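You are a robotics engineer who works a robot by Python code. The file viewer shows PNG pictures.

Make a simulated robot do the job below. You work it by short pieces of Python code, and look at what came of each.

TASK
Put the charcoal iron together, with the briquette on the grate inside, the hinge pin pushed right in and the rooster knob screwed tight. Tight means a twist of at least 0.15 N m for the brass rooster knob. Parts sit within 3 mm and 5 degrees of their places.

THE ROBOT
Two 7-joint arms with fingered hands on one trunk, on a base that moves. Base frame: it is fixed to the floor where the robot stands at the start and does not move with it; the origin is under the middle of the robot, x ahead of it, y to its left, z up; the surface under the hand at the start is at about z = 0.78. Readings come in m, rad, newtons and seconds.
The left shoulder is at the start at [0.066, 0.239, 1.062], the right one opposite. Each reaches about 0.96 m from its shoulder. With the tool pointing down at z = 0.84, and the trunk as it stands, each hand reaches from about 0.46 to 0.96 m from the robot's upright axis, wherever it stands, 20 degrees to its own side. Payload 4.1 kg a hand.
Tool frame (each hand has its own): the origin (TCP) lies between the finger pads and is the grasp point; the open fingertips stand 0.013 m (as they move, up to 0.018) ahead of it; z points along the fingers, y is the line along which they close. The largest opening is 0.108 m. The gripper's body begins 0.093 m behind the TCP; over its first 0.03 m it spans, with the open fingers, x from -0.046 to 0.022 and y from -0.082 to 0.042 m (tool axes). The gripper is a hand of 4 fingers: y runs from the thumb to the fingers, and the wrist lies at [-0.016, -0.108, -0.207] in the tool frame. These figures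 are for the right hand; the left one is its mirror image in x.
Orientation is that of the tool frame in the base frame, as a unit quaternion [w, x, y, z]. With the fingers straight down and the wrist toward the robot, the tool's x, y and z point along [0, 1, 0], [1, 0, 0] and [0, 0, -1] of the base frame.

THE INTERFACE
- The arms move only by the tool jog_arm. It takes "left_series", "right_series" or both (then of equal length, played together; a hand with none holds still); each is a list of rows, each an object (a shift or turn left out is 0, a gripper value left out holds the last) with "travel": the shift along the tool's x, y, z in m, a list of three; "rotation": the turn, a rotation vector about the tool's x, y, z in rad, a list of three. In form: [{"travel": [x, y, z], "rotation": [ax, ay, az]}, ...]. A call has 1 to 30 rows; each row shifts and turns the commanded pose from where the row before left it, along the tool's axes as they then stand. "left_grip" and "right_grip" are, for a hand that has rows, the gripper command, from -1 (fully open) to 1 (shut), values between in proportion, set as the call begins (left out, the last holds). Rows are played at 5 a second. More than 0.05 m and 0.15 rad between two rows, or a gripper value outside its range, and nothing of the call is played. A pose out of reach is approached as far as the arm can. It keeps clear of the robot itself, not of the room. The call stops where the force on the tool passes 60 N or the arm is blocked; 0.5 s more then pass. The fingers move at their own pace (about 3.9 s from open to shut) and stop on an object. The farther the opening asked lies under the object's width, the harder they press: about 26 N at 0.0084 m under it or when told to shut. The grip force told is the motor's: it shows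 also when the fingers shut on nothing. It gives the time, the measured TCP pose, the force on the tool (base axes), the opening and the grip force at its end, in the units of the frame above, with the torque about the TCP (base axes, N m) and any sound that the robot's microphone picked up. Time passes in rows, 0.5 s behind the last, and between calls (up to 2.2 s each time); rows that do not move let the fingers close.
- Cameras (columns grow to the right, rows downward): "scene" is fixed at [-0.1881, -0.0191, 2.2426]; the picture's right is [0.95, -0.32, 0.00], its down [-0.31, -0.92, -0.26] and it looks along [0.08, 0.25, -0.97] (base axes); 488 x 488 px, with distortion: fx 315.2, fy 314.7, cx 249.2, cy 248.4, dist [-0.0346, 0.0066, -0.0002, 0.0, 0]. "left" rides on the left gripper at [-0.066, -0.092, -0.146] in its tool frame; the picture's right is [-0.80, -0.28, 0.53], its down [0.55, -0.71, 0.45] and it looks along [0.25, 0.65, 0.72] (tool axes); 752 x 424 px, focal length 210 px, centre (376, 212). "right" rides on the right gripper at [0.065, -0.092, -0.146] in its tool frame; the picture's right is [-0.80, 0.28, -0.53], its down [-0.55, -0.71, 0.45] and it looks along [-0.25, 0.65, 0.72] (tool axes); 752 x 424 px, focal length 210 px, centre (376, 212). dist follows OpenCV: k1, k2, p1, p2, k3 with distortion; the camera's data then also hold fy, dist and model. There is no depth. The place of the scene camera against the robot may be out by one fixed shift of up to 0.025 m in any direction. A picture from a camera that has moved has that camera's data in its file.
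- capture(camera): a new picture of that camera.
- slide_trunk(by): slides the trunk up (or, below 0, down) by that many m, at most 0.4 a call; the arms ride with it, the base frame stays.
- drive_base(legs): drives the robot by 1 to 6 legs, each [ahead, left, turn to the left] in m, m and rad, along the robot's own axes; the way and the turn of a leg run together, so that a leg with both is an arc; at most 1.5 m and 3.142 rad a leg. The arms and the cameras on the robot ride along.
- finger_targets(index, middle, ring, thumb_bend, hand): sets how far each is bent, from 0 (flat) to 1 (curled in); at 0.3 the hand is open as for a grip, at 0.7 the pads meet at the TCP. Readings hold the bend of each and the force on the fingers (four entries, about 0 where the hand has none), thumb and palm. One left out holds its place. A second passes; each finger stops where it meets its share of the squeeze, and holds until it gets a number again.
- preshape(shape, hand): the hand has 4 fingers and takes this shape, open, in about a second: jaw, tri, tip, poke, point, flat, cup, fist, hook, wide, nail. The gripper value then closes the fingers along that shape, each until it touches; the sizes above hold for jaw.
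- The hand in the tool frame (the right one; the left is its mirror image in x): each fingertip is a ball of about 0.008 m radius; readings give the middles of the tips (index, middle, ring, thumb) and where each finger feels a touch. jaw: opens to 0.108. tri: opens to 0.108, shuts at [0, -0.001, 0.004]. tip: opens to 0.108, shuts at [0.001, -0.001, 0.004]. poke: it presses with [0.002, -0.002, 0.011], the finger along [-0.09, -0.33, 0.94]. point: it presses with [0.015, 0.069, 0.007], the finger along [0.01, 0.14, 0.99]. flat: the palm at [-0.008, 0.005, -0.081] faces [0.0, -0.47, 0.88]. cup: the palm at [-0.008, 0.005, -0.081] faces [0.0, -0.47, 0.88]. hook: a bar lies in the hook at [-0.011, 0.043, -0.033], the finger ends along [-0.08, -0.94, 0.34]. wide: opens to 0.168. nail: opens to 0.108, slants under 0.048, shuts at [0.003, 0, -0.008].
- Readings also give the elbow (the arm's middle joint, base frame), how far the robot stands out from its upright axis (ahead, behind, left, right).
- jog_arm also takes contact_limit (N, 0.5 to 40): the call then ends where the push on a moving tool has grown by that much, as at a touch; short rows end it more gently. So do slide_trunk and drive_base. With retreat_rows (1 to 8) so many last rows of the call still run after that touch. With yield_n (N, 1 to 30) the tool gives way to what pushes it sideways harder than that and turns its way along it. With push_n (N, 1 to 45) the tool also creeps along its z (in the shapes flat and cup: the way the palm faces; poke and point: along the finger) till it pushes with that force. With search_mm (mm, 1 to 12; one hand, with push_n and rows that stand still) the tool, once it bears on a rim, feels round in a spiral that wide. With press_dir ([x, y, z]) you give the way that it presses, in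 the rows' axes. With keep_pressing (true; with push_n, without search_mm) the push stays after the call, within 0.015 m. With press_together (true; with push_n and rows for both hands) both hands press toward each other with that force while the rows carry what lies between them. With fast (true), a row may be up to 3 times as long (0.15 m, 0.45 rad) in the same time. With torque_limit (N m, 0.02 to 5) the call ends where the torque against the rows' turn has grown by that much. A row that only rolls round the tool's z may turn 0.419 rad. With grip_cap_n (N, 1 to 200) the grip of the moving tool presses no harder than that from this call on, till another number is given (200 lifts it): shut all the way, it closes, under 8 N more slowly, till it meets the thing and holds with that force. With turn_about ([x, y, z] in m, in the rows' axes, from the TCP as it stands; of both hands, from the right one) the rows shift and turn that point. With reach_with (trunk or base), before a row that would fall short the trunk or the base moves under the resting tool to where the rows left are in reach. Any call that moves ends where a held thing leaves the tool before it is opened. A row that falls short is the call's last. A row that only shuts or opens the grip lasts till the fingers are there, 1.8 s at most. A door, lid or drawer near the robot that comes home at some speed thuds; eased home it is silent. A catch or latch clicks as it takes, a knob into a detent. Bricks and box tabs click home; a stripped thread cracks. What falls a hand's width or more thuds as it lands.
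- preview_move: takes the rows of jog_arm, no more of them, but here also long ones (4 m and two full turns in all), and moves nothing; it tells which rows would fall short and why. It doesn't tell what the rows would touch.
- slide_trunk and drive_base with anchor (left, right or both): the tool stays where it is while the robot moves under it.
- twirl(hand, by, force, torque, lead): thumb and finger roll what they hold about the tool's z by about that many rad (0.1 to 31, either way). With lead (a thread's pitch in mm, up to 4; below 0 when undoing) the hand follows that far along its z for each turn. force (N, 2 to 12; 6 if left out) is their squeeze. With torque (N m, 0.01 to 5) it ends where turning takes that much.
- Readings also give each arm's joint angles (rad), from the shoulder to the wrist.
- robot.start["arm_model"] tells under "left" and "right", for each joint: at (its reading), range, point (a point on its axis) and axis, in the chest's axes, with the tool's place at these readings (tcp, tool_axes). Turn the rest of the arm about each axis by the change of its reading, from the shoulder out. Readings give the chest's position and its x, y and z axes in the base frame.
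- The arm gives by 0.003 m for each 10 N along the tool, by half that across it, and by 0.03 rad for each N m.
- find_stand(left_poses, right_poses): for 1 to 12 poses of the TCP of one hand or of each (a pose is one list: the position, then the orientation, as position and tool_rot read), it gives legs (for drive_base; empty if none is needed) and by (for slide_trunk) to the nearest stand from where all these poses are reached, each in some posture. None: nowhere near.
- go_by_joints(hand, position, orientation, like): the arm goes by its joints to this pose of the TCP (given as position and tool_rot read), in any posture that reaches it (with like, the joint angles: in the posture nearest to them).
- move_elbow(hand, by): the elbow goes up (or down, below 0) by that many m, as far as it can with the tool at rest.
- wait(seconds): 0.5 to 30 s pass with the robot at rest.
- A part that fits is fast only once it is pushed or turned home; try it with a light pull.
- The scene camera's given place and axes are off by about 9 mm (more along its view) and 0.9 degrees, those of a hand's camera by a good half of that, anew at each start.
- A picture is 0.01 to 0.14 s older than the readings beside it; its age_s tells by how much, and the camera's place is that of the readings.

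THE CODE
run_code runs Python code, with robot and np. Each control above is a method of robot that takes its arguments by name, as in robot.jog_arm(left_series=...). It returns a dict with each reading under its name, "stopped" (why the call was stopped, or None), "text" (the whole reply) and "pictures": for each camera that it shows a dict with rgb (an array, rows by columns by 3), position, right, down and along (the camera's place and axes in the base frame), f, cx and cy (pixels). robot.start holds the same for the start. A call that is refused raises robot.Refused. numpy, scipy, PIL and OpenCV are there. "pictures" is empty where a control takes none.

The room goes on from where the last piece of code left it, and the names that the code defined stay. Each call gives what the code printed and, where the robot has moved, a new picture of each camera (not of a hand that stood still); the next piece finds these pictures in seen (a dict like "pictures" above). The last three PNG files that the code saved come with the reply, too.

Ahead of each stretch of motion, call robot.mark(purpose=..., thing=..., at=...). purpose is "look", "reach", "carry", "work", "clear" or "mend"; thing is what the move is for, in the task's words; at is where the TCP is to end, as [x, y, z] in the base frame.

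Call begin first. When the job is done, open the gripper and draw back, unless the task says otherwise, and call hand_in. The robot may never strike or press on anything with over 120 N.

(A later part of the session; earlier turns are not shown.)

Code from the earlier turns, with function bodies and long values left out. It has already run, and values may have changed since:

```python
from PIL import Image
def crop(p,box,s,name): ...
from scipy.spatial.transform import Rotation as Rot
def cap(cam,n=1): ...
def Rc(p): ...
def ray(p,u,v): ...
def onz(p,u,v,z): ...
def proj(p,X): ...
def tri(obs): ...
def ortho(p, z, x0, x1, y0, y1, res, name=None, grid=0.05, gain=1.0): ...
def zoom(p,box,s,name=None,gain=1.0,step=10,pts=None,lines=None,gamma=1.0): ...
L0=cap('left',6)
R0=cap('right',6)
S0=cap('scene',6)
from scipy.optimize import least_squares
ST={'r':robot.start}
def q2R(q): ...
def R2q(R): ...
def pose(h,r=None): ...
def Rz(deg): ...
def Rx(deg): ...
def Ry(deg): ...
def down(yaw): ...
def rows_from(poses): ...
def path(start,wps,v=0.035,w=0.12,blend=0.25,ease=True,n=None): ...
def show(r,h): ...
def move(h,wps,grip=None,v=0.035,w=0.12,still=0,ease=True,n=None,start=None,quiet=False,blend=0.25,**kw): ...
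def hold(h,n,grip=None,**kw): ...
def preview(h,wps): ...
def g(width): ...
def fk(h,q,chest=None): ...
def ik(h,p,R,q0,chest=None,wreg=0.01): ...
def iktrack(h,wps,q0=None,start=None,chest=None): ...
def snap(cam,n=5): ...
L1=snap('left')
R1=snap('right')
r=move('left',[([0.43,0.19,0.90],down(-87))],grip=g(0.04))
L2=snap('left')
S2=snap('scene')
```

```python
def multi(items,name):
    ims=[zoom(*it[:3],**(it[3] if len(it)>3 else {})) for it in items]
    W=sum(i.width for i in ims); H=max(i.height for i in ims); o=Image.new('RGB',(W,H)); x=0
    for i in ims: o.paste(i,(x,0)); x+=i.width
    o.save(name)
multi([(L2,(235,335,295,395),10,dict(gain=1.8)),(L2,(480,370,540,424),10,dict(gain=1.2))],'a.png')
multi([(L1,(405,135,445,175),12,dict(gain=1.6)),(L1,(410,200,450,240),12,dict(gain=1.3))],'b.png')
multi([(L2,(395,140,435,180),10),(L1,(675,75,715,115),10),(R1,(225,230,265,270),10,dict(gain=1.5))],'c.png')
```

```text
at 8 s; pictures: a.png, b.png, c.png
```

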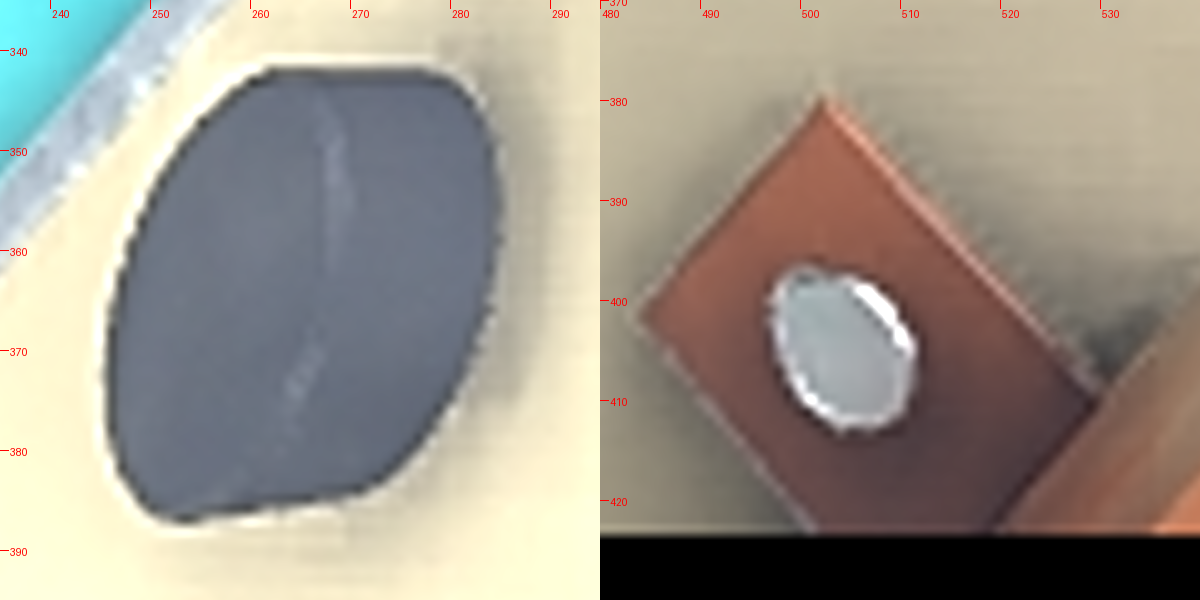

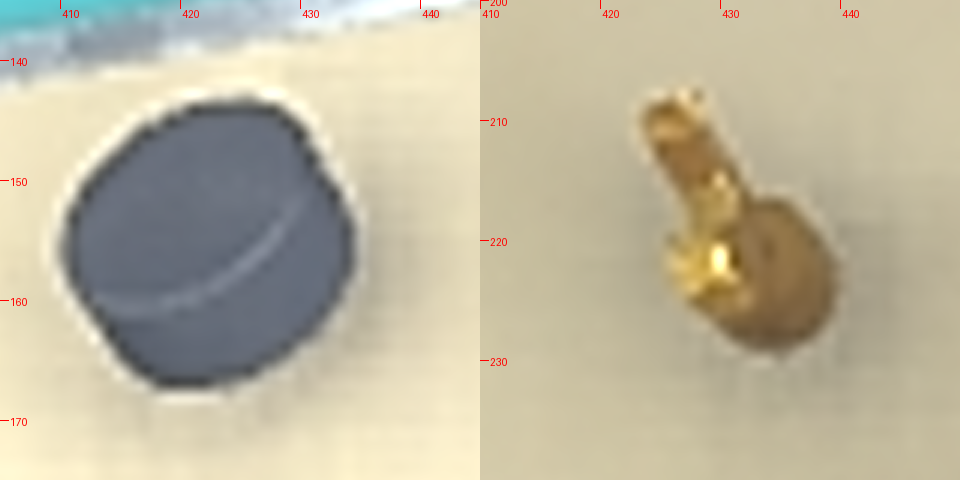

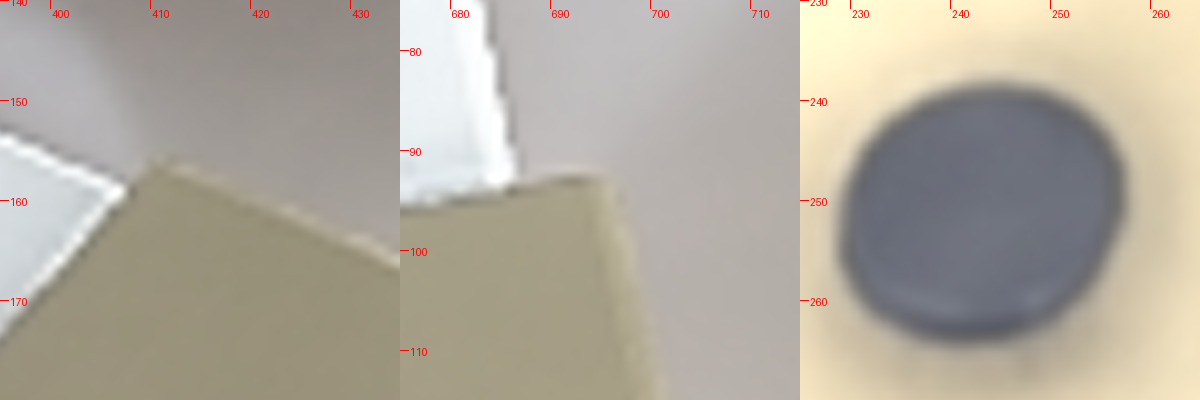

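```python
PIC=dict(L0=L0,L1=L1,L2=L2,R0=R0,R1=R1,S0=S0,S2=S2)
OBS={
'g_ff':dict(L0=(620.3,180.2),L1=(519.4,196.1),L2=(401,320.2),R0=(97,384.3),R1=(127,373)),
'g_fn':dict(L0=(667,205.3),L1=(565.3,210),L2=(448.6,296.2)),
'g_rf':dict(L0=(708.6,118.3),L1=(554,128.6),R0=(227.5,401.8),R1=(225.5,388.8)),
'g_rn':dict(L1=(621.4,133.6),L2=(406.2,201.2)),
's3n':dict(L0=(746.8,161),L1=(598,155.6),L2=(411.9,226.8)),
's4n':dict(L0=(734.2,168),L1=(593.4,163.4),L2=(416.3,234.9)),
's5n':dict(L0=(722.5,174.6),L1=(588.7,171.3),L2=(420.9,244)),
's6n':dict(L0=(710.3,181.2),L1=(583.8,179),L2=(426,253.3)),
's3f':dict(L0=(685.8,140),L1=(549.1,149),L2=(375.7,250),R0=(185.8,404),R1=(194.3,389.8)),
's4f':dict(L0=(675.6,146.3),L1=(544.6,155.8),L2=(378.5,258.5),R0=(175.3,401.2),R1=(184.6,387.4)),
's5f':dict(L0=(665.8,152.6),L1=(540.1,162.6),L2=(382,267.9),R0=(162.5,398.2),R1=(174.6,385)),
'tab_fn':dict(L0=(696,173.3),L1=(569.8,177),L2=(415,265.2)),
'tab_ff':dict(L0=(659.6,159),L1=(538.2,170.7),L2=(386.8,282)),
'tab_rn':dict(L0=(702.6,169),L1=(572.8,171.8),L2=(412.2,258.8)),
'pin':dict(L0=(597.2,242.7),L1=(528.3,275.2),S0=(345.3,217)),
'scr1':dict(L0=(573,279),L1=(528,316.8),S0=(335.6,216.2)),
'scr2':dict(L1=(532.8,260.5),L2=(504.3,404.8),S0=(346.7,226.7)),
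'blk1':dict(L0=(581.6,226.2),L1=(507.7,256.2)),
'blk2':dict(L0=(631.2,245),L1=(558.7,264.6)),
'blk3':dict(L0=(607.5,277),L1=(556.6,309.5)),
'blk4':dict(L0=(560.5,254.5),L1=(503.2,295.5)),
'ft1':dict(L0=(559.3,279.1),L1=(516,321.3)),
'ft2':dict(L0=(578.4,289.9),L1=(539,328.8)),
'tcor':dict(L1=(695,92.6),L2=(410.7,156)),
'briq':dict(L0=(526.5,109),L1=(420.5,152.1),L2=(257.2,364.4),R0=(247.5,233.5),R1=(243.3,250.5)),
'c_rn':dict(L0=(427.7,253.7),L1=(371.7,341.9),S2=(349,174.5)),
'c_ff':dict(L0=(360.7,267.7),L1=(299,389.7),S2=(346.5,148)),
'c_fn':dict(L0=(370.8,292.4),S2=(337.4,152.2)),
'b_rn':dict(L0=(441,262.9),L1=(394.9,341)),
'v1':dict(L0=(429.5,269.5),L1=(383.4,357.2)),
'v3':dict(L0=(410.8,284.8),L1=(367.9,388.6)),
'v4':dict(L0=(401.1,291.1),L1=(358.4,403.4)),
'fl_ff':dict(L0=(373.3,272.5),L1=(322,385.3)),
'lidhole':dict(L0=(448.2,331.1),S0=(322,179.4)),
'lidtip':dict(L0=(430,320.8),S0=(325.3,174.2)),
'lid_rr':dict(L0=(585.6,365.3),S0=(314.3,209.8)),
}
TIPOBS=[('L2',0,(375.2,233.2)),('L2',1,(359.8,243.7))]
CAL={'left':np.zeros(6),'right':np.zeros(6),'scene':np.zeros(6)}
def corr(p,c=None,e=None):
    c=CAL[p['cam']] if c is None else c
    U,_,Vt=np.linalg.svd(Rc(p)); R=U@Vt
    o=np.array(p['position'])+R@c[:3]; R=R@Rot.from_rotvec(c[3:]).as_matrix()
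    if e is not None:
        E=Rot.from_rotvec(e[3:]).as_matrix(); c0=p['tool'][0] if 'tool' in p else o
        o=c0+E@(o-c0)+e[:3]; R=E@R
    q=dict(p); q['position']=o; q['right'],q['down'],q['along']=R.T; q['cx']=p['cx']-0.5; q['cy']=p['cy']-0.5
    return q
def ba(extra=None,verbose=True):
    global PTS,CP
    names=[n for n in OBS if len(OBS[n])>1]; pk=[k for k in PIC if PIC[k]['cam']!='scene']; cams=['left','right','scene']
    X0=np.array([tri([(corr(PIC[k]),*uv) for k,uv in OBS[n].items()])[0] for n in names])
    x0=np.concatenate([CAL[c] for c in cams]+[np.zeros(6*len(pk)),X0.ravel()])
    idx={k:[i for i,n in enumerate(names) if k in OBS[n]] for k in PIC}
    uvs={k:np.array([OBS[names[i]][k] for i in idx[k]]) for k in PIC}
    def un(x):
        cal={c:x[6*i:6*i+6] for i,c in enumerate(cams)}; E=x[18:18+6*len(pk)].reshape(-1,6); X=x[18+6*len(pk):].reshape(-1,3)
        return cal,E,X,{k:corr(PIC[k],cal[PIC[k]['cam']],E[pk.index(k)] if k in pk else None) for k in PIC}
    def f(x):
        cal,E,X,C=un(x); res=[]
        for k in PIC:
            if idx[k]: res.append(((proj(C[k],X[idx[k]])-uvs[k])/0.4).ravel())
        for k,i,uv in TIPOBS:
            p=PIC[k]; res.append((proj(corr(p,cal[p['cam']]),p['tool'][0]+p['tool'][1]@p['tips'][i])[0]-uv)/1.5)
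        for c in cams: res.append(cal[c]/(np.array([.004]*3+[.008]*3)*(3 if c=='scene' else 1)))
        res.append((E/np.array([.0004]*3+[.0015]*3)).ravel())
        if extra: res.append(np.array(extra(dict(zip(names,X)))))
        return np.concatenate(res)
    s=least_squares(f,x0,x_scale=0.001,loss='soft_l1',f_scale=2.0)
    cal,E,X,CP=un(s.x); CAL.update(cal); PTS=dict(zip(names,X))
    sd=np.sqrt(np.diag(np.linalg.inv(s.jac.T@s.jac)))
    print('cost',s.cost,'n',len(s.fun)-len(x0))
    for i,c in enumerate(cams): print(c,cal[c],sd[6*i:6*i+6])
    if verbose:
        for i,n in enumerate(names):
            if verbose is True or n in verbose: print(n,X[i],'sd',sd[18+6*len(pk)+3*i:][:3],'max px %.1f'%max(np.abs(proj(CP[k],X[i])[0]-uv).max() for k,uv in OBS[n].items()))
print(proj(L2,L2['tool'][0]+L2['tips']@L2['tool'][1].T))
ba()
```

```text
[[377.5499 226.7395]
 [361.8388 238.2882]
 [299.0951 258.6558]
 [385.8507 288.3962]]
cost 25.130027825874503 n 100
left [ 0.0033 -0.0059  0.0035 -0.0015 -0.0069  0.0027] [0.0012 0.0012 0.0022 0.004  0.0036 0.0029]
right [ 0.0016 -0.0031 -0.0056 -0.0036 -0.0032 -0.0015] [0.0028 0.0027 0.0028 0.0052 0.0056 0.0049]
scene [-0.0037  0.0077 -0.0127  0.0019 -0.0103 -0.0042] [0.0112 0.0112 0.0096 0.0072 0.0073 0.0065]
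g_ff [0.4594 0.2203 0.8129] sd [0.0017 0.0016 0.0038] max px 0.6
g_fn [0.4011 0.2167 0.8104] sd [0.0014 0.0017 0.0042] max px 0.3
g_rf [0.4774 0.0861 0.813 ] sd [0.0019 0.0026 0.0037] max px 0.3
g_rn [0.3999 0.0749 0.8049] sd [0.0024 0.0112 0.0132] max px 0.1
s3n [0.4061 0.1235 0.813 ] sd [0.0017 0.0044 0.0063] max px 0.1
s4n [0.4055 0.1363 0.8114] sd [0.0016 0.0037 0.0057] max px 0.0
s5n [0.4041 0.1523 0.8148] sd [0.0016 0.0031 0.0052] max px 0.1
s6n [0.4037 0.1651 0.8131] sd [0.0015 0.0027 0.0049] max px 0.1
s3f [0.4649 0.1282 0.8147] sd [0.0018 0.0023 0.0037] max px 0.6
s4f [0.4644 0.1413 0.814 ] sd [0.0017 0.0022 0.0037] max px 0.4
s5f [0.4635 0.1553 0.8139] sd [0.0017 0.0021 0.0037] max px 0.5
tab_fn [0.4134 0.1842 0.8412] sd [0.0016 0.0024 0.0044] max px 0.4
tab_ff [0.451  0.1855 0.8389] sd [0.0018 0.0022 0.0041] max px 0.1
tab_rn [0.4139 0.1767 0.8419] sd [0.0016 0.0025 0.0045] max px 0.3
pin [0.385  0.3356 0.8746] sd [0.0013 0.0011 0.0043] max px 0.2
scr1 [0.3687 0.3703 0.808 ] sd [0.0012 0.0009 0.0047] max px 0.1
scr2 [0.3983 0.3022 0.8086] sd [0.0013 0.0009 0.0039] max px 0.3
blk1 [0.4165 0.3229 0.851 ] sd [0.0017 0.0017 0.0057] max px 0.1
blk2 [0.3707 0.3033 0.8513] sd [0.0012 0.0018 0.0056] max px 0.1
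blk3 [0.3511 0.348  0.8455] sd [0.0011 0.0011 0.005 ] max px 0.0
blk4 [0.3971 0.3682 0.846 ] sd [0.0015 0.001  0.0052] max px 0.1
ft1 [0.3759 0.3839 0.8054] sd [0.0013 0.0009 0.0056] max px 0.0
ft2 [0.3542 0.3745 0.8042] sd [0.0011 0.0009 0.0055] max px 0.1
tcor [ 0.3608 -0.0043  0.803 ] sd [0.0017 0.0371 0.0334] max px 0.0
briq [0.6781 0.2032 0.8305] sd [0.0032 0.0022 0.0038] max px 0.3
c_rn [0.4911 0.5345 0.8632] sd [0.0026 0.0017 0.0049] max px 0.6
c_ff [0.5419 0.6804 0.8625] sd [0.0034 0.0032 0.0052] max px 0.5
c_fn [0.4476 0.6304 0.9401] sd [0.0153 0.0192 0.0349] max px 0.2
b_rn [0.4885 0.5301 0.8003] sd [0.0027 0.0017 0.006 ] max px 0.0
v1 [0.4816 0.5544 0.8173] sd [0.0026 0.0019 0.0056] max px 0.0
v3 [0.4727 0.6036 0.8173] sd [0.0026 0.0024 0.0055] max px 0.0
v4 [0.4704 0.6277 0.8194] sd [0.0026 0.0026 0.0054] max px 0.0
fl_ff [0.5411 0.6791 0.8136] sd [0.0037 0.0037 0.0062] max px 0.4
lidhole [0.3728 0.5726 0.8213] sd [0.0021 0.0026 0.0094] max px 0.2
lidtip [0.3979 0.5941 0.824 ] sd [0.0029 0.0038 0.0119] max px 0.3
lid_rr [0.28   0.4323 0.8141] sd [0.0011 0.0008 0.0056] max px 0.1
at 8 s; pictures: none, as the robot has not moved
```

```python
def ex1(P):
    ks=['g_ff','g_fn','g_rf','g_rn','s3n','s4n','s5n','s6n','s3f','s4f','s5f']
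    r=[(P[k][2]-P[ks[0]][2])/0.0003 for k in ks[1:]]
    for grp in (['tab_fn','tab_ff','tab_rn'],['blk1','blk2','blk3','blk4'],['scr1','scr2'],['c_rn','c_ff','c_fn'],['lidhole','lidtip','lid_rr'],['tcor','b_rn']):
        r+=[(P[k][2]-P[grp[0]][2])/0.0004 for k in grp[1:]]
    r+=list((P['pin'][:2]-(P['blk1']+P['blk2']+P['blk3']+P['blk4'])[:2]/4)/0.001)
    r+=list(((P['scr1']+P['scr2'])[:2]/2-(P['blk1']+P['blk2']+P['blk3']+P['blk4'])[:2]/4)/0.0004)
    return r
ba(ex1)
P=PTS
gf=(P['g_ff']+P['g_fn'])/2; gr=(P['g_rf']+P['g_rn'])/2; ax=gf-gr
print('grate axis',np.degrees(np.arctan2(ax[1],ax[0])),np.linalg.norm(ax),gf,gr)
tab=(P['tab_ff']+P['tab_rn'])/2; print('tab',tab)
```

```text
cost 34.97164595378655 n 125
left [ 0.0036 -0.0058  0.0031 -0.001  -0.0075  0.0033] [0.0011 0.0011 0.002  0.0035 0.0031 0.0028]
right [ 0.0024 -0.0035 -0.0056 -0.0035 -0.005  -0.0021] [0.0027 0.0026 0.0027 0.0052 0.0054 0.0049]
scene [-0.0032  0.0047 -0.0148 -0.0014 -0.0103 -0.0092] [0.0111 0.0107 0.0098 0.0068 0.0073 0.0065]
g_ff [0.4592 0.2204 0.8136] sd [0.0016 0.0015 0.0035] max px 0.8
g_fn [0.4006 0.218  0.8135] sd [0.0012 0.0015 0.0035] max px 0.4
g_rf [0.4774 0.0861 0.8135] sd [0.0018 0.0025 0.0035] max px 0.4
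g_rn [0.3984 0.0824 0.8136] sd [0.0014 0.0026 0.0035] max px 0.2
s3n [0.4058 0.124  0.8136] sd [0.0013 0.0022 0.0035] max px 0.1
s4n [0.405  0.1378 0.8135] sd [0.0013 0.0021 0.0035] max px 0.1
s5n [0.4041 0.1516 0.8136] sd [0.0013 0.002  0.0035] max px 0.2
s6n [0.4034 0.1654 0.8136] sd [0.0013 0.0019 0.0035] max px 0.1
s3f [0.4648 0.1277 0.8137] sd [0.0017 0.0022 0.0035] max px 1.0
s4f [0.4643 0.1411 0.8136] sd [0.0016 0.0021 0.0035] max px 0.4
s5f [0.4633 0.1552 0.8136] sd [0.0016 0.002  0.0035] max px 0.6
tab_fn [0.4132 0.1843 0.8412] sd [0.0014 0.002  0.0037] max px 0.4
tab_ff [0.45   0.1868 0.8412] sd [0.0017 0.002  0.0037] max px 0.3
tab_rn [0.4138 0.1763 0.8413] sd [0.0014 0.002  0.0037] max px 0.3
pin [0.3844 0.3362 0.8768] sd [0.0012 0.0009 0.0038] max px 0.4
scr1 [0.3685 0.3703 0.8088] sd [0.0011 0.0007 0.0036] max px 0.1
scr2 [0.3981 0.3024 0.8088] sd [0.0012 0.0009 0.0035] max px 0.3
blk1 [0.4163 0.323  0.8511] sd [0.0013 0.001  0.0034] max px 0.2
blk2 [0.3705 0.3033 0.8511] sd [0.0011 0.001  0.0035] max px 0.2
blk3 [0.3507 0.3492 0.851 ] sd [0.001  0.0007 0.0035] max px 0.3
blk4 [0.3961 0.369  0.851 ] sd [0.0013 0.0008 0.0035] max px 0.3
ft1 [0.3756 0.3841 0.8072] sd [0.0012 0.0008 0.0054] max px 0.0
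ft2 [0.354  0.3748 0.8059] sd [0.001  0.0009 0.0053] max px 0.1
tcor [ 0.3606 -0.0052  0.8022] sd [0.0014 0.0062 0.0058] max px 0.0
briq [0.678  0.2032 0.8309] sd [0.0031 0.0021 0.0036] max px 0.3
c_rn [0.4904 0.5342 0.8644] sd [0.0023 0.0015 0.0043] max px 0.7
c_ff [0.5408 0.6793 0.8644] sd [0.0029 0.0026 0.0043] max px 0.7
c_fn [0.4809 0.6719 0.8645] sd [0.0026 0.0023 0.0043] max px 0.7
b_rn [0.4878 0.5297 0.8022] sd [0.0026 0.0017 0.0058] max px 0.0
v1 [0.481  0.554  0.8191] sd [0.0025 0.0019 0.0054] max px 0.0
v3 [0.4721 0.603  0.819 ] sd [0.0024 0.0024 0.0053] max px 0.0
v4 [0.4698 0.6271 0.8211] sd [0.0025 0.0026 0.0052] max px 0.0
fl_ff [0.5404 0.6783 0.8153] sd [0.0035 0.0036 0.006 ] max px 0.4
lidhole [0.3735 0.5742 0.8151] sd [0.0017 0.0016 0.0054] max px 0.2
lidtip [0.3997 0.5969 0.8151] sd [0.0019 0.0019 0.0054] max px 0.4
lid_rr [0.2799 0.4322 0.8151] sd [0.001  0.0008 0.0054] max px 0.2
grate axis 93.39905564673545 0.1351661948561602 [0.4299 0.2192 0.8135] [0.4379 0.0842 0.8135]
tab [0.4319 0.1816 0.8412]
at 8 s; pictures: none, as the robot has not moved
```

```python
robot.mark(purpose='reach',thing='grate',at=[0.432,0.180,0.832])
r=move('left',[([0.432,0.1805,0.865],down(-86.6)),([0.432,0.1805,0.8335],down(-86.6))],grip=g(0.03),v=0.02)
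print(r['left_elbow'])
L3=snap('left')
zoom(corr(L3),(310,140,490,340),6,'a.png',gain=1.4,pts=[PTS[k] for k in PTS if k[0] in 'gst'])
```

```text
t 9.6 stopped: None
 pos [0.4332 0.1805 0.8337] y [ 0.0619 -0.9981  0.002 ] z [ 0.0001 -0.002  -1.    ]
 F [0.2, 0.0, 0.6] T [0.04, 0.03, 0.01] w 0.0321 gf 0.1 ff [0.0, 0.0, 0.0, 0.1, 0.1, 0.0]
 q [0.393, 1.014, -0.555, 2.405, 1.368, -1.244, -0.377] tips [[-0.0088, 0.0232, 0.0037], [0.0095, 0.0221, 0.0045], [0.027, -0.0078, -0.06], [0.0009, -0.0234, 0.0028]]
  left joints allow a turn about the tool's z of : [3.491, -0.349]
[0.2174, 0.5451, 0.9753]
at 10 s; pictures: scene, left, a.png
```

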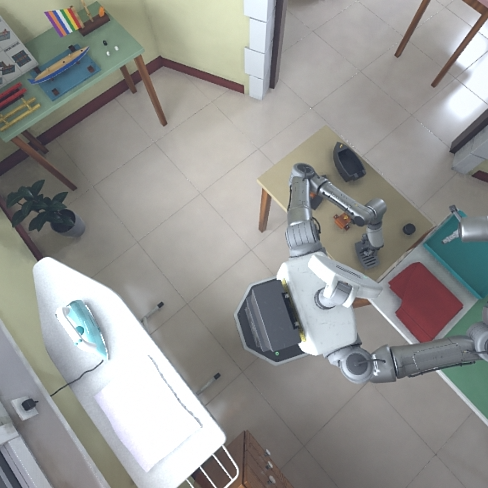

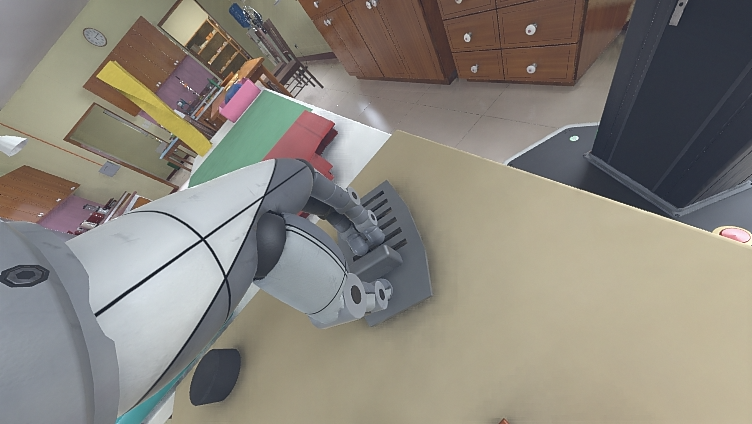

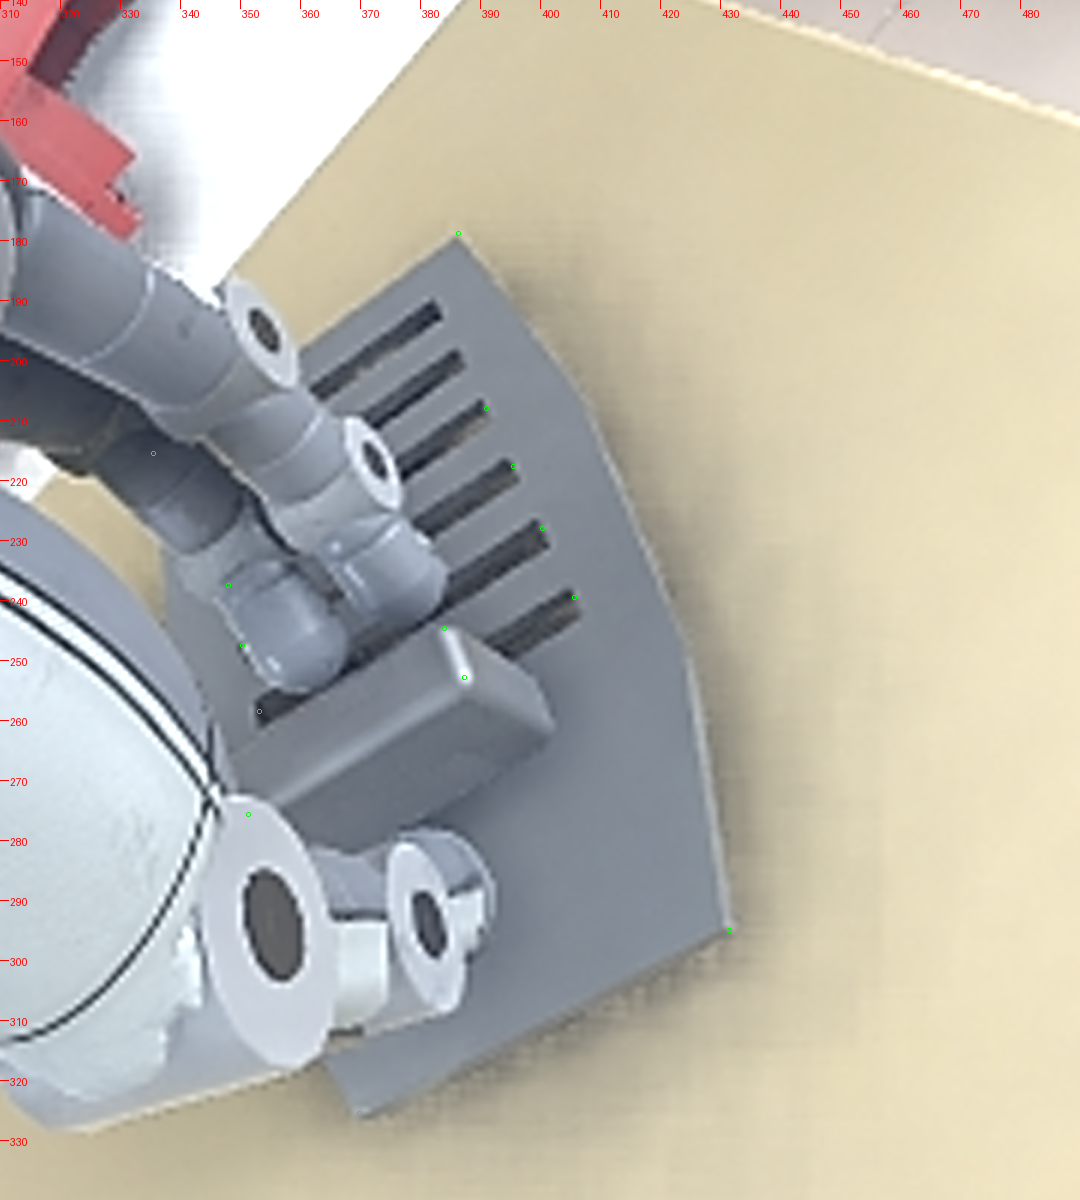

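```python
PIC['L3']=L3
for n,uv in dict(g_rn=(386.2,179.3),g_fn=(431.8,295.4),g_ff=(369.9,326.3),s3n=(391.2,208.3),s4n=(395.8,218),s5n=(400.8,228.4),s6n=(406.2,240.2),tab_fn=(387.5,253),tab_rn=(384.5,245.2)).items(): OBS[n]['L3']=uv
r=hold('left',1,grip=1)
L4=snap('left')
robot.mark(purpose='carry',thing='grate',at=[0.517,0.635,0.845])
p,R=pose('left')
if r['left_gripper_force']>15:
    r=move('left',[(p+[0,0,0.03],R),(p+[0.02,0.03,0.09],Rz(1)@R)],v=0.02,still=2)
    L5=snap('left')
    multi([(L4,(330,165,450,340),5,dict(gain=1.4)),(L5,(330,165,450,340),5,dict(gain=1.4))],'a.png')
```

```text
t 11.7 stopped: None
 pos [0.4332 0.1806 0.8335] y [ 0.0619 -0.9981  0.004 ] z [ 0.0001 -0.004  -1.    ]
 F [0.4, -0.5, -0.4] T [-0.05, 0.02, 0.02] w 0.0057 gf 26.1 ff [13.2, 10.6, 0.1, 0.1, 23.4, 0.0]
 q [0.393, 1.014, -0.555, 2.405, 1.368, -1.243, -0.377] tips [[-0.0091, 0.0108, 0.0037], [0.0091, 0.0116, 0.0036], [0.0267, -0.0086, -0.065], [-0.0008, -0.011, 0.0034]]
  left_mean force : [0.08, -0.06, 0.18]
  left_touch : [[-0.0091, 0.0062, 0.0036], [0.0091, 0.0055, 0.004], None, [-0.0016, -0.0061, 0.0034]]
  right_mean force : [0.06, 0.04, -0.23]
  left joints allow a turn about the tool's z of : [3.491, -0.349]
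t 14.0 stopped: None
 pos [0.4528 0.2098 0.9242] y [ 0.08   -0.9968  0.0079] z [-0.0017 -0.0081 -1.    ]
 F [-0.2, 0.3, -4.1] T [0.09, 0.0, 0.0] w 0.0051 gf 25.9 ff [13.7, 11.0, 0.0, 0.0, 24.2, 0.0]
 q [0.508, 1.129, -0.372, 2.4, 1.646, -1.312, -0.347] tips [[-0.0104, 0.011, 0.0047], [0.0093, 0.0128, 0.0046], [0.0266, -0.0041, -0.0713], [-0.0016, -0.0108, 0.003]]
  left_mean force : [-0.26, -0.04, -3.51]
  left_touch : [[-0.0103, 0.0065, 0.0041], [0.01, 0.0064, 0.0031], None, [-0.0007, -0.0045, 0.003]]
  right_mean force : [-0.01, 0.1, -0.23]
  left joints allow a turn about the tool's z of : [3.316, -0.349]
at 14 s; pictures: scene, left, a.png
```

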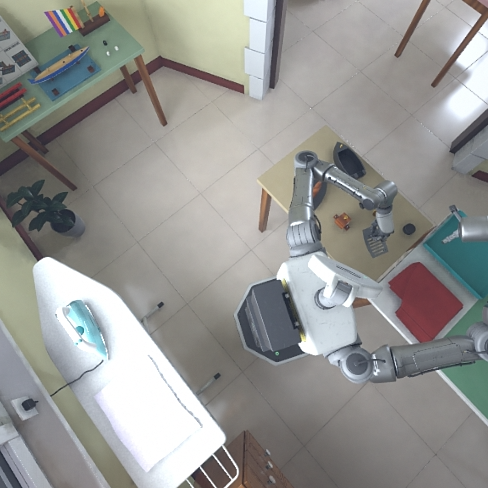

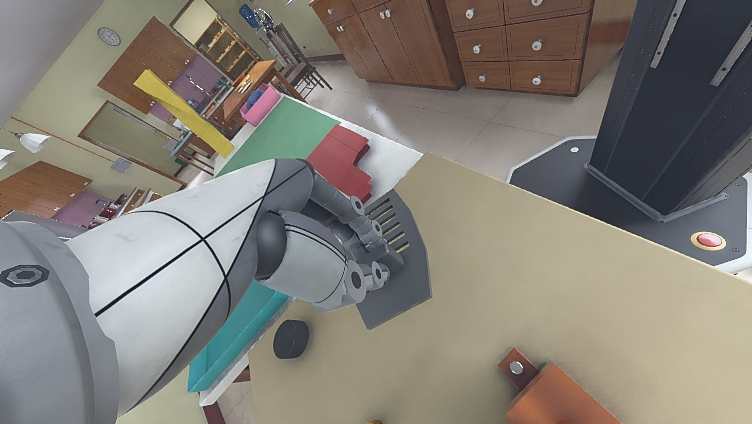

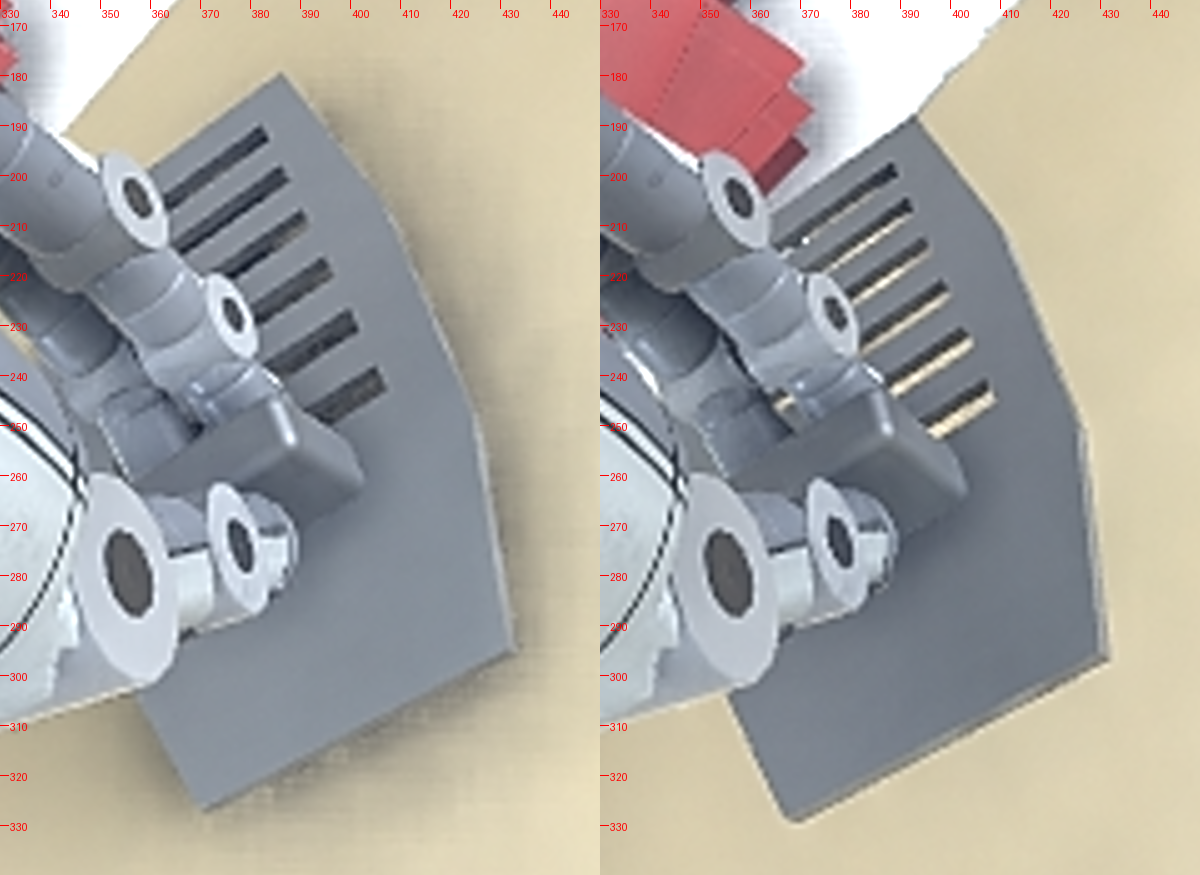

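```python
ba(ex1,verbose=['g_ff','g_fn','g_rf','g_rn','c_rn','c_ff','c_fn','briq','pin'])
def totool(X,T): return (np.atleast_2d(X)-T[0])@T[1]
def tobase(X,T): return T[0]+np.atleast_2d(X)@T[1].T
GN=['g_ff','g_fn','g_rf','g_rn','s3n','s4n','s5n','s6n','tab_fn','tab_rn']
GT={n:totool(PTS[n],L3['tool'])[0] for n in GN}
def fit_inhand(p,model,obs,sig=[.002,.001,.002,.3,.05,.02],ref=None):
    c=corr(p); M=np.array([model[n] for n in obs]); uv=np.array(list(obs.values()))
    def f(x): return np.concatenate([((proj(c,tobase(Rot.from_rotvec(x[3:]).apply(M)+x[:3],p['tool']))-uv)/0.4).ravel(),x/np.array(sig)])
    s=least_squares(f,np.zeros(6),x_scale=0.001); x=s.x
    print('shift',x[:3],'rot deg',np.degrees(x[3:]),'res px',(s.fun[:-6]*0.4).round(1))
    return x,{n:Rot.from_rotvec(x[3:]).apply(m)+x[:3] for n,m in model.items()}
x,G5=fit_inhand(L5,GT,dict(g_rn=(393.2,187.8),g_fn=(431.3,296),g_ff=(368,329),s3n=(395.4,214),s4n=(399.4,222.8),s5n=(403.8,232.4),s6n=(408.2,243),tab_fn=(387.6,251),tab_rn=(385.2,243.6)))
print(G5)
c=CP['L0']; zr=PTS['c_rn'][2]
rim=[onz(c,u,v,zr) for u,v in [(406,225.3),(427.7,253.7),(370.8,292.4),(360.7,267.7)]]
print(np.array(rim)); cr=(rim[0]+rim[1])/2; cf=(rim[2]+rim[3])/2; ax=cf-cr; print(cr,cf,np.degrees(np.arctan2(ax[1],ax[0])),np.linalg.norm(ax))
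```

```text
cost 36.362241962032016 n 143
left [ 0.0035 -0.0057  0.0034 -0.0012 -0.0072  0.0032] [0.001  0.001  0.0017 0.0033 0.0027 0.0028]
right [ 0.0023 -0.0035 -0.0054 -0.0038 -0.0047 -0.0017] [0.0026 0.0026 0.0025 0.0052 0.0052 0.0048]
scene [-0.0032  0.0048 -0.0151 -0.0014 -0.0104 -0.0093] [0.0111 0.0107 0.0096 0.0068 0.0073 0.0065]
g_ff [0.4594 0.2205 0.8133] sd [0.0013 0.0012 0.0026] max px 0.8
g_fn [0.4007 0.218  0.8132] sd [0.001  0.0011 0.0026] max px 0.4
g_rf [0.4776 0.0862 0.8132] sd [0.0014 0.0019 0.0026] max px 0.4
g_rn [0.3987 0.0824 0.8133] sd [0.0012 0.002  0.0026] max px 0.3
pin [0.3846 0.3362 0.8764] sd [0.001  0.0009 0.0034] max px 0.3
briq [0.6783 0.2032 0.8305] sd [0.0024 0.0019 0.0029] max px 0.3
c_rn [0.4906 0.5344 0.8641] sd [0.0021 0.0014 0.0039] max px 0.7
c_ff [0.541  0.6795 0.8641] sd [0.0027 0.0025 0.0039] max px 0.7
c_fn [0.4811 0.6721 0.8641] sd [0.0024 0.0022 0.004 ] max px 0.7
shift [-0.0012  0.0001  0.0004] rot deg [ 8.6014  0.2994 -0.7713] res px [-0.4  0.2  0.2  0.2 -0.1 -0.3  0.3  0.1  0.2 -0.  -0.  -0.2  0.2 -0.1 -0.1  0.  -0.2  0.1]
{'g_ff': array([ 0.0271, -0.0412,  0.0145]), 'g_fn': array([-0.0317, -0.0415,  0.0148]), 'g_rf': array([0.0387, 0.0923, 0.0351]), 'g_rn': array([-0.0403,  0.0922,  0.0353]), 's3n': array([-0.031 ,  0.0515,  0.029 ]), 's4n': array([-0.0312,  0.0377,  0.0269]), 's5n': array([-0.0314,  0.0241,  0.0248]), 's6n': array([-0.0314,  0.0103,  0.0227]), 'tab_fn': array([-0.0207, -0.0032, -0.0071]), 'tab_rn': array([-0.0206,  0.0045, -0.006 ])}
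[[0.5708 0.5469 0.8641]
 [0.491  0.5342 0.8641]
 [0.4808 0.6723 0.8641]
 [0.5412 0.68   0.8641]]
[0.5309 0.5406 0.8641] [0.511  0.6762 0.8641] 98.34202360819407 0.13703899190075589
at 14 s; pictures: none, as the robot has not moved
```

```python
hd=98.3; u=np.array([np.cos(np.radians(hd)),np.sin(np.radians(hd)),0])
Rg=down(hd-180+0.8*-1)@Rx(-4.0)
gfm=(G5['g_ff']+G5['g_fn'])/2; grm=(G5['g_rf']+G5['g_rn'])/2
a=Rg@(gfm-grm); print(np.degrees(np.arctan2(a[1],a[0])),a)
pt=(cr+cf)/2-Rg@(gfm+grm)/2; print(pt)
wp=[([0.485,0.36,0.95],Rg),([pt[0],pt[1],0.95],Rg),([pt[0]+0.003*u[0],pt[1]+0.003*u[1],0.935],Rg)]
preview('left',wp+[([pt[0],pt[1],0.84],Rg)])
r=move('left',wp,v=0.028,still=1)
print(r['left_elbow'])
L6=snap('left'); S6=snap('scene')
zoom(corr(L6),(320,150,500,350),6,'a.png',gain=1.6,pts=rim)
```

```text
98.15864050306078 [-0.0191  0.1333  0.0111]
[0.519  0.6355 0.8872]
every row is in reach
left fingertips at the last pose, as now bent (base frame): [[0.512, 0.623, 0.836], [0.532, 0.625, 0.837], [0.546, 0.648, 0.911], [0.518, 0.645, 0.837]]
t 18.3 stopped: None
 pos [0.5199 0.6384 0.9348] y [ 0.1295 -0.9894  0.0662] z [ 0.0103 -0.0655 -0.9978]
 F [-0.5, -0.4, -3.6] T [0.08, 0.02, 0.02] w 0.0046 gf 25.9 ff [11.2, 12.4, 0.0, 0.0, 23.5, 0.1]
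 q [0.552, 1.335, -0.176, 1.1, 1.991, -1.829, -1.52] tips [[-0.0112, 0.0099, 0.0042], [0.0081, 0.0111, 0.0035], [0.0266, -0.0041, -0.0713], [0.0, -0.0122, 0.0032]]
  left_touch : [[-0.0119, 0.0047, 0.0037], [0.0093, 0.0065, 0.0024], None, [-0.0011, -0.0076, 0.004]]
  left joints allow a turn about the tool's z of : [1.571, -1.396]
[0.2104, 0.5979, 1.1146]
at 18 s; pictures: scene, left, a.png
```

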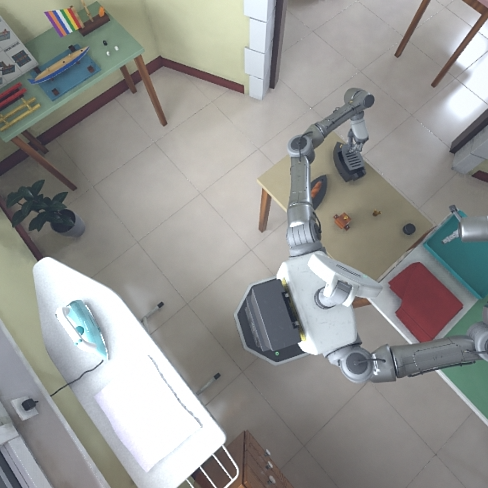

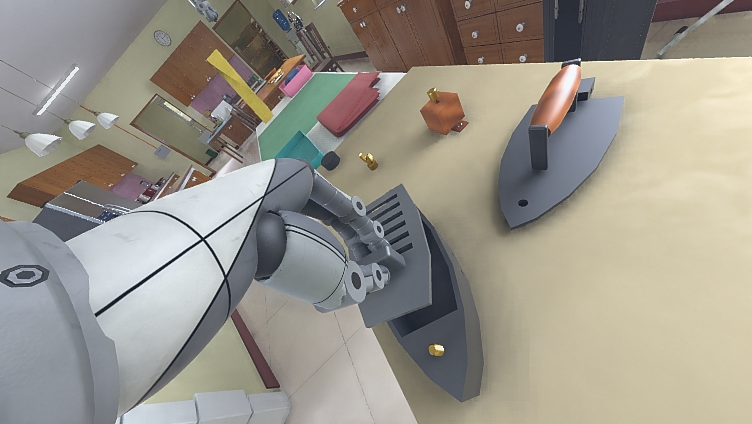

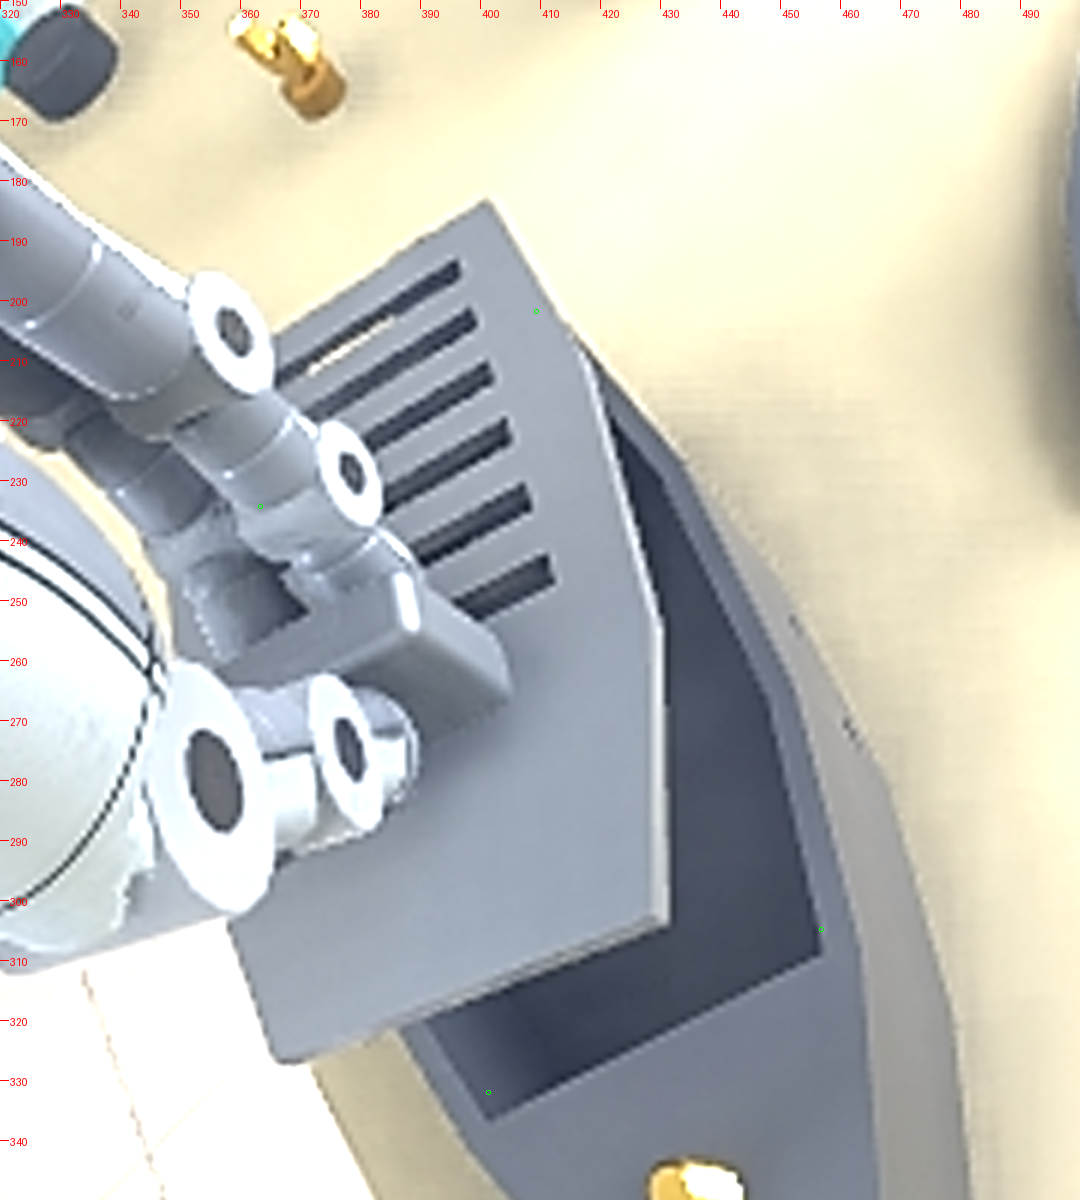

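```python
zoom(L6,(490,50,640,240),6,'a.png',gain=1.5)
multi([(L6,(412,80,476,144),10,dict(gain=1.2)),(L6,(315,142,385,182),8,dict(gain=1.2))],'b.png')
zoom(L6,(380,295,500,410),9,'c.png',gain=1.5)
```

```text
at 18 s; pictures: a.png, b.png, c.png
```

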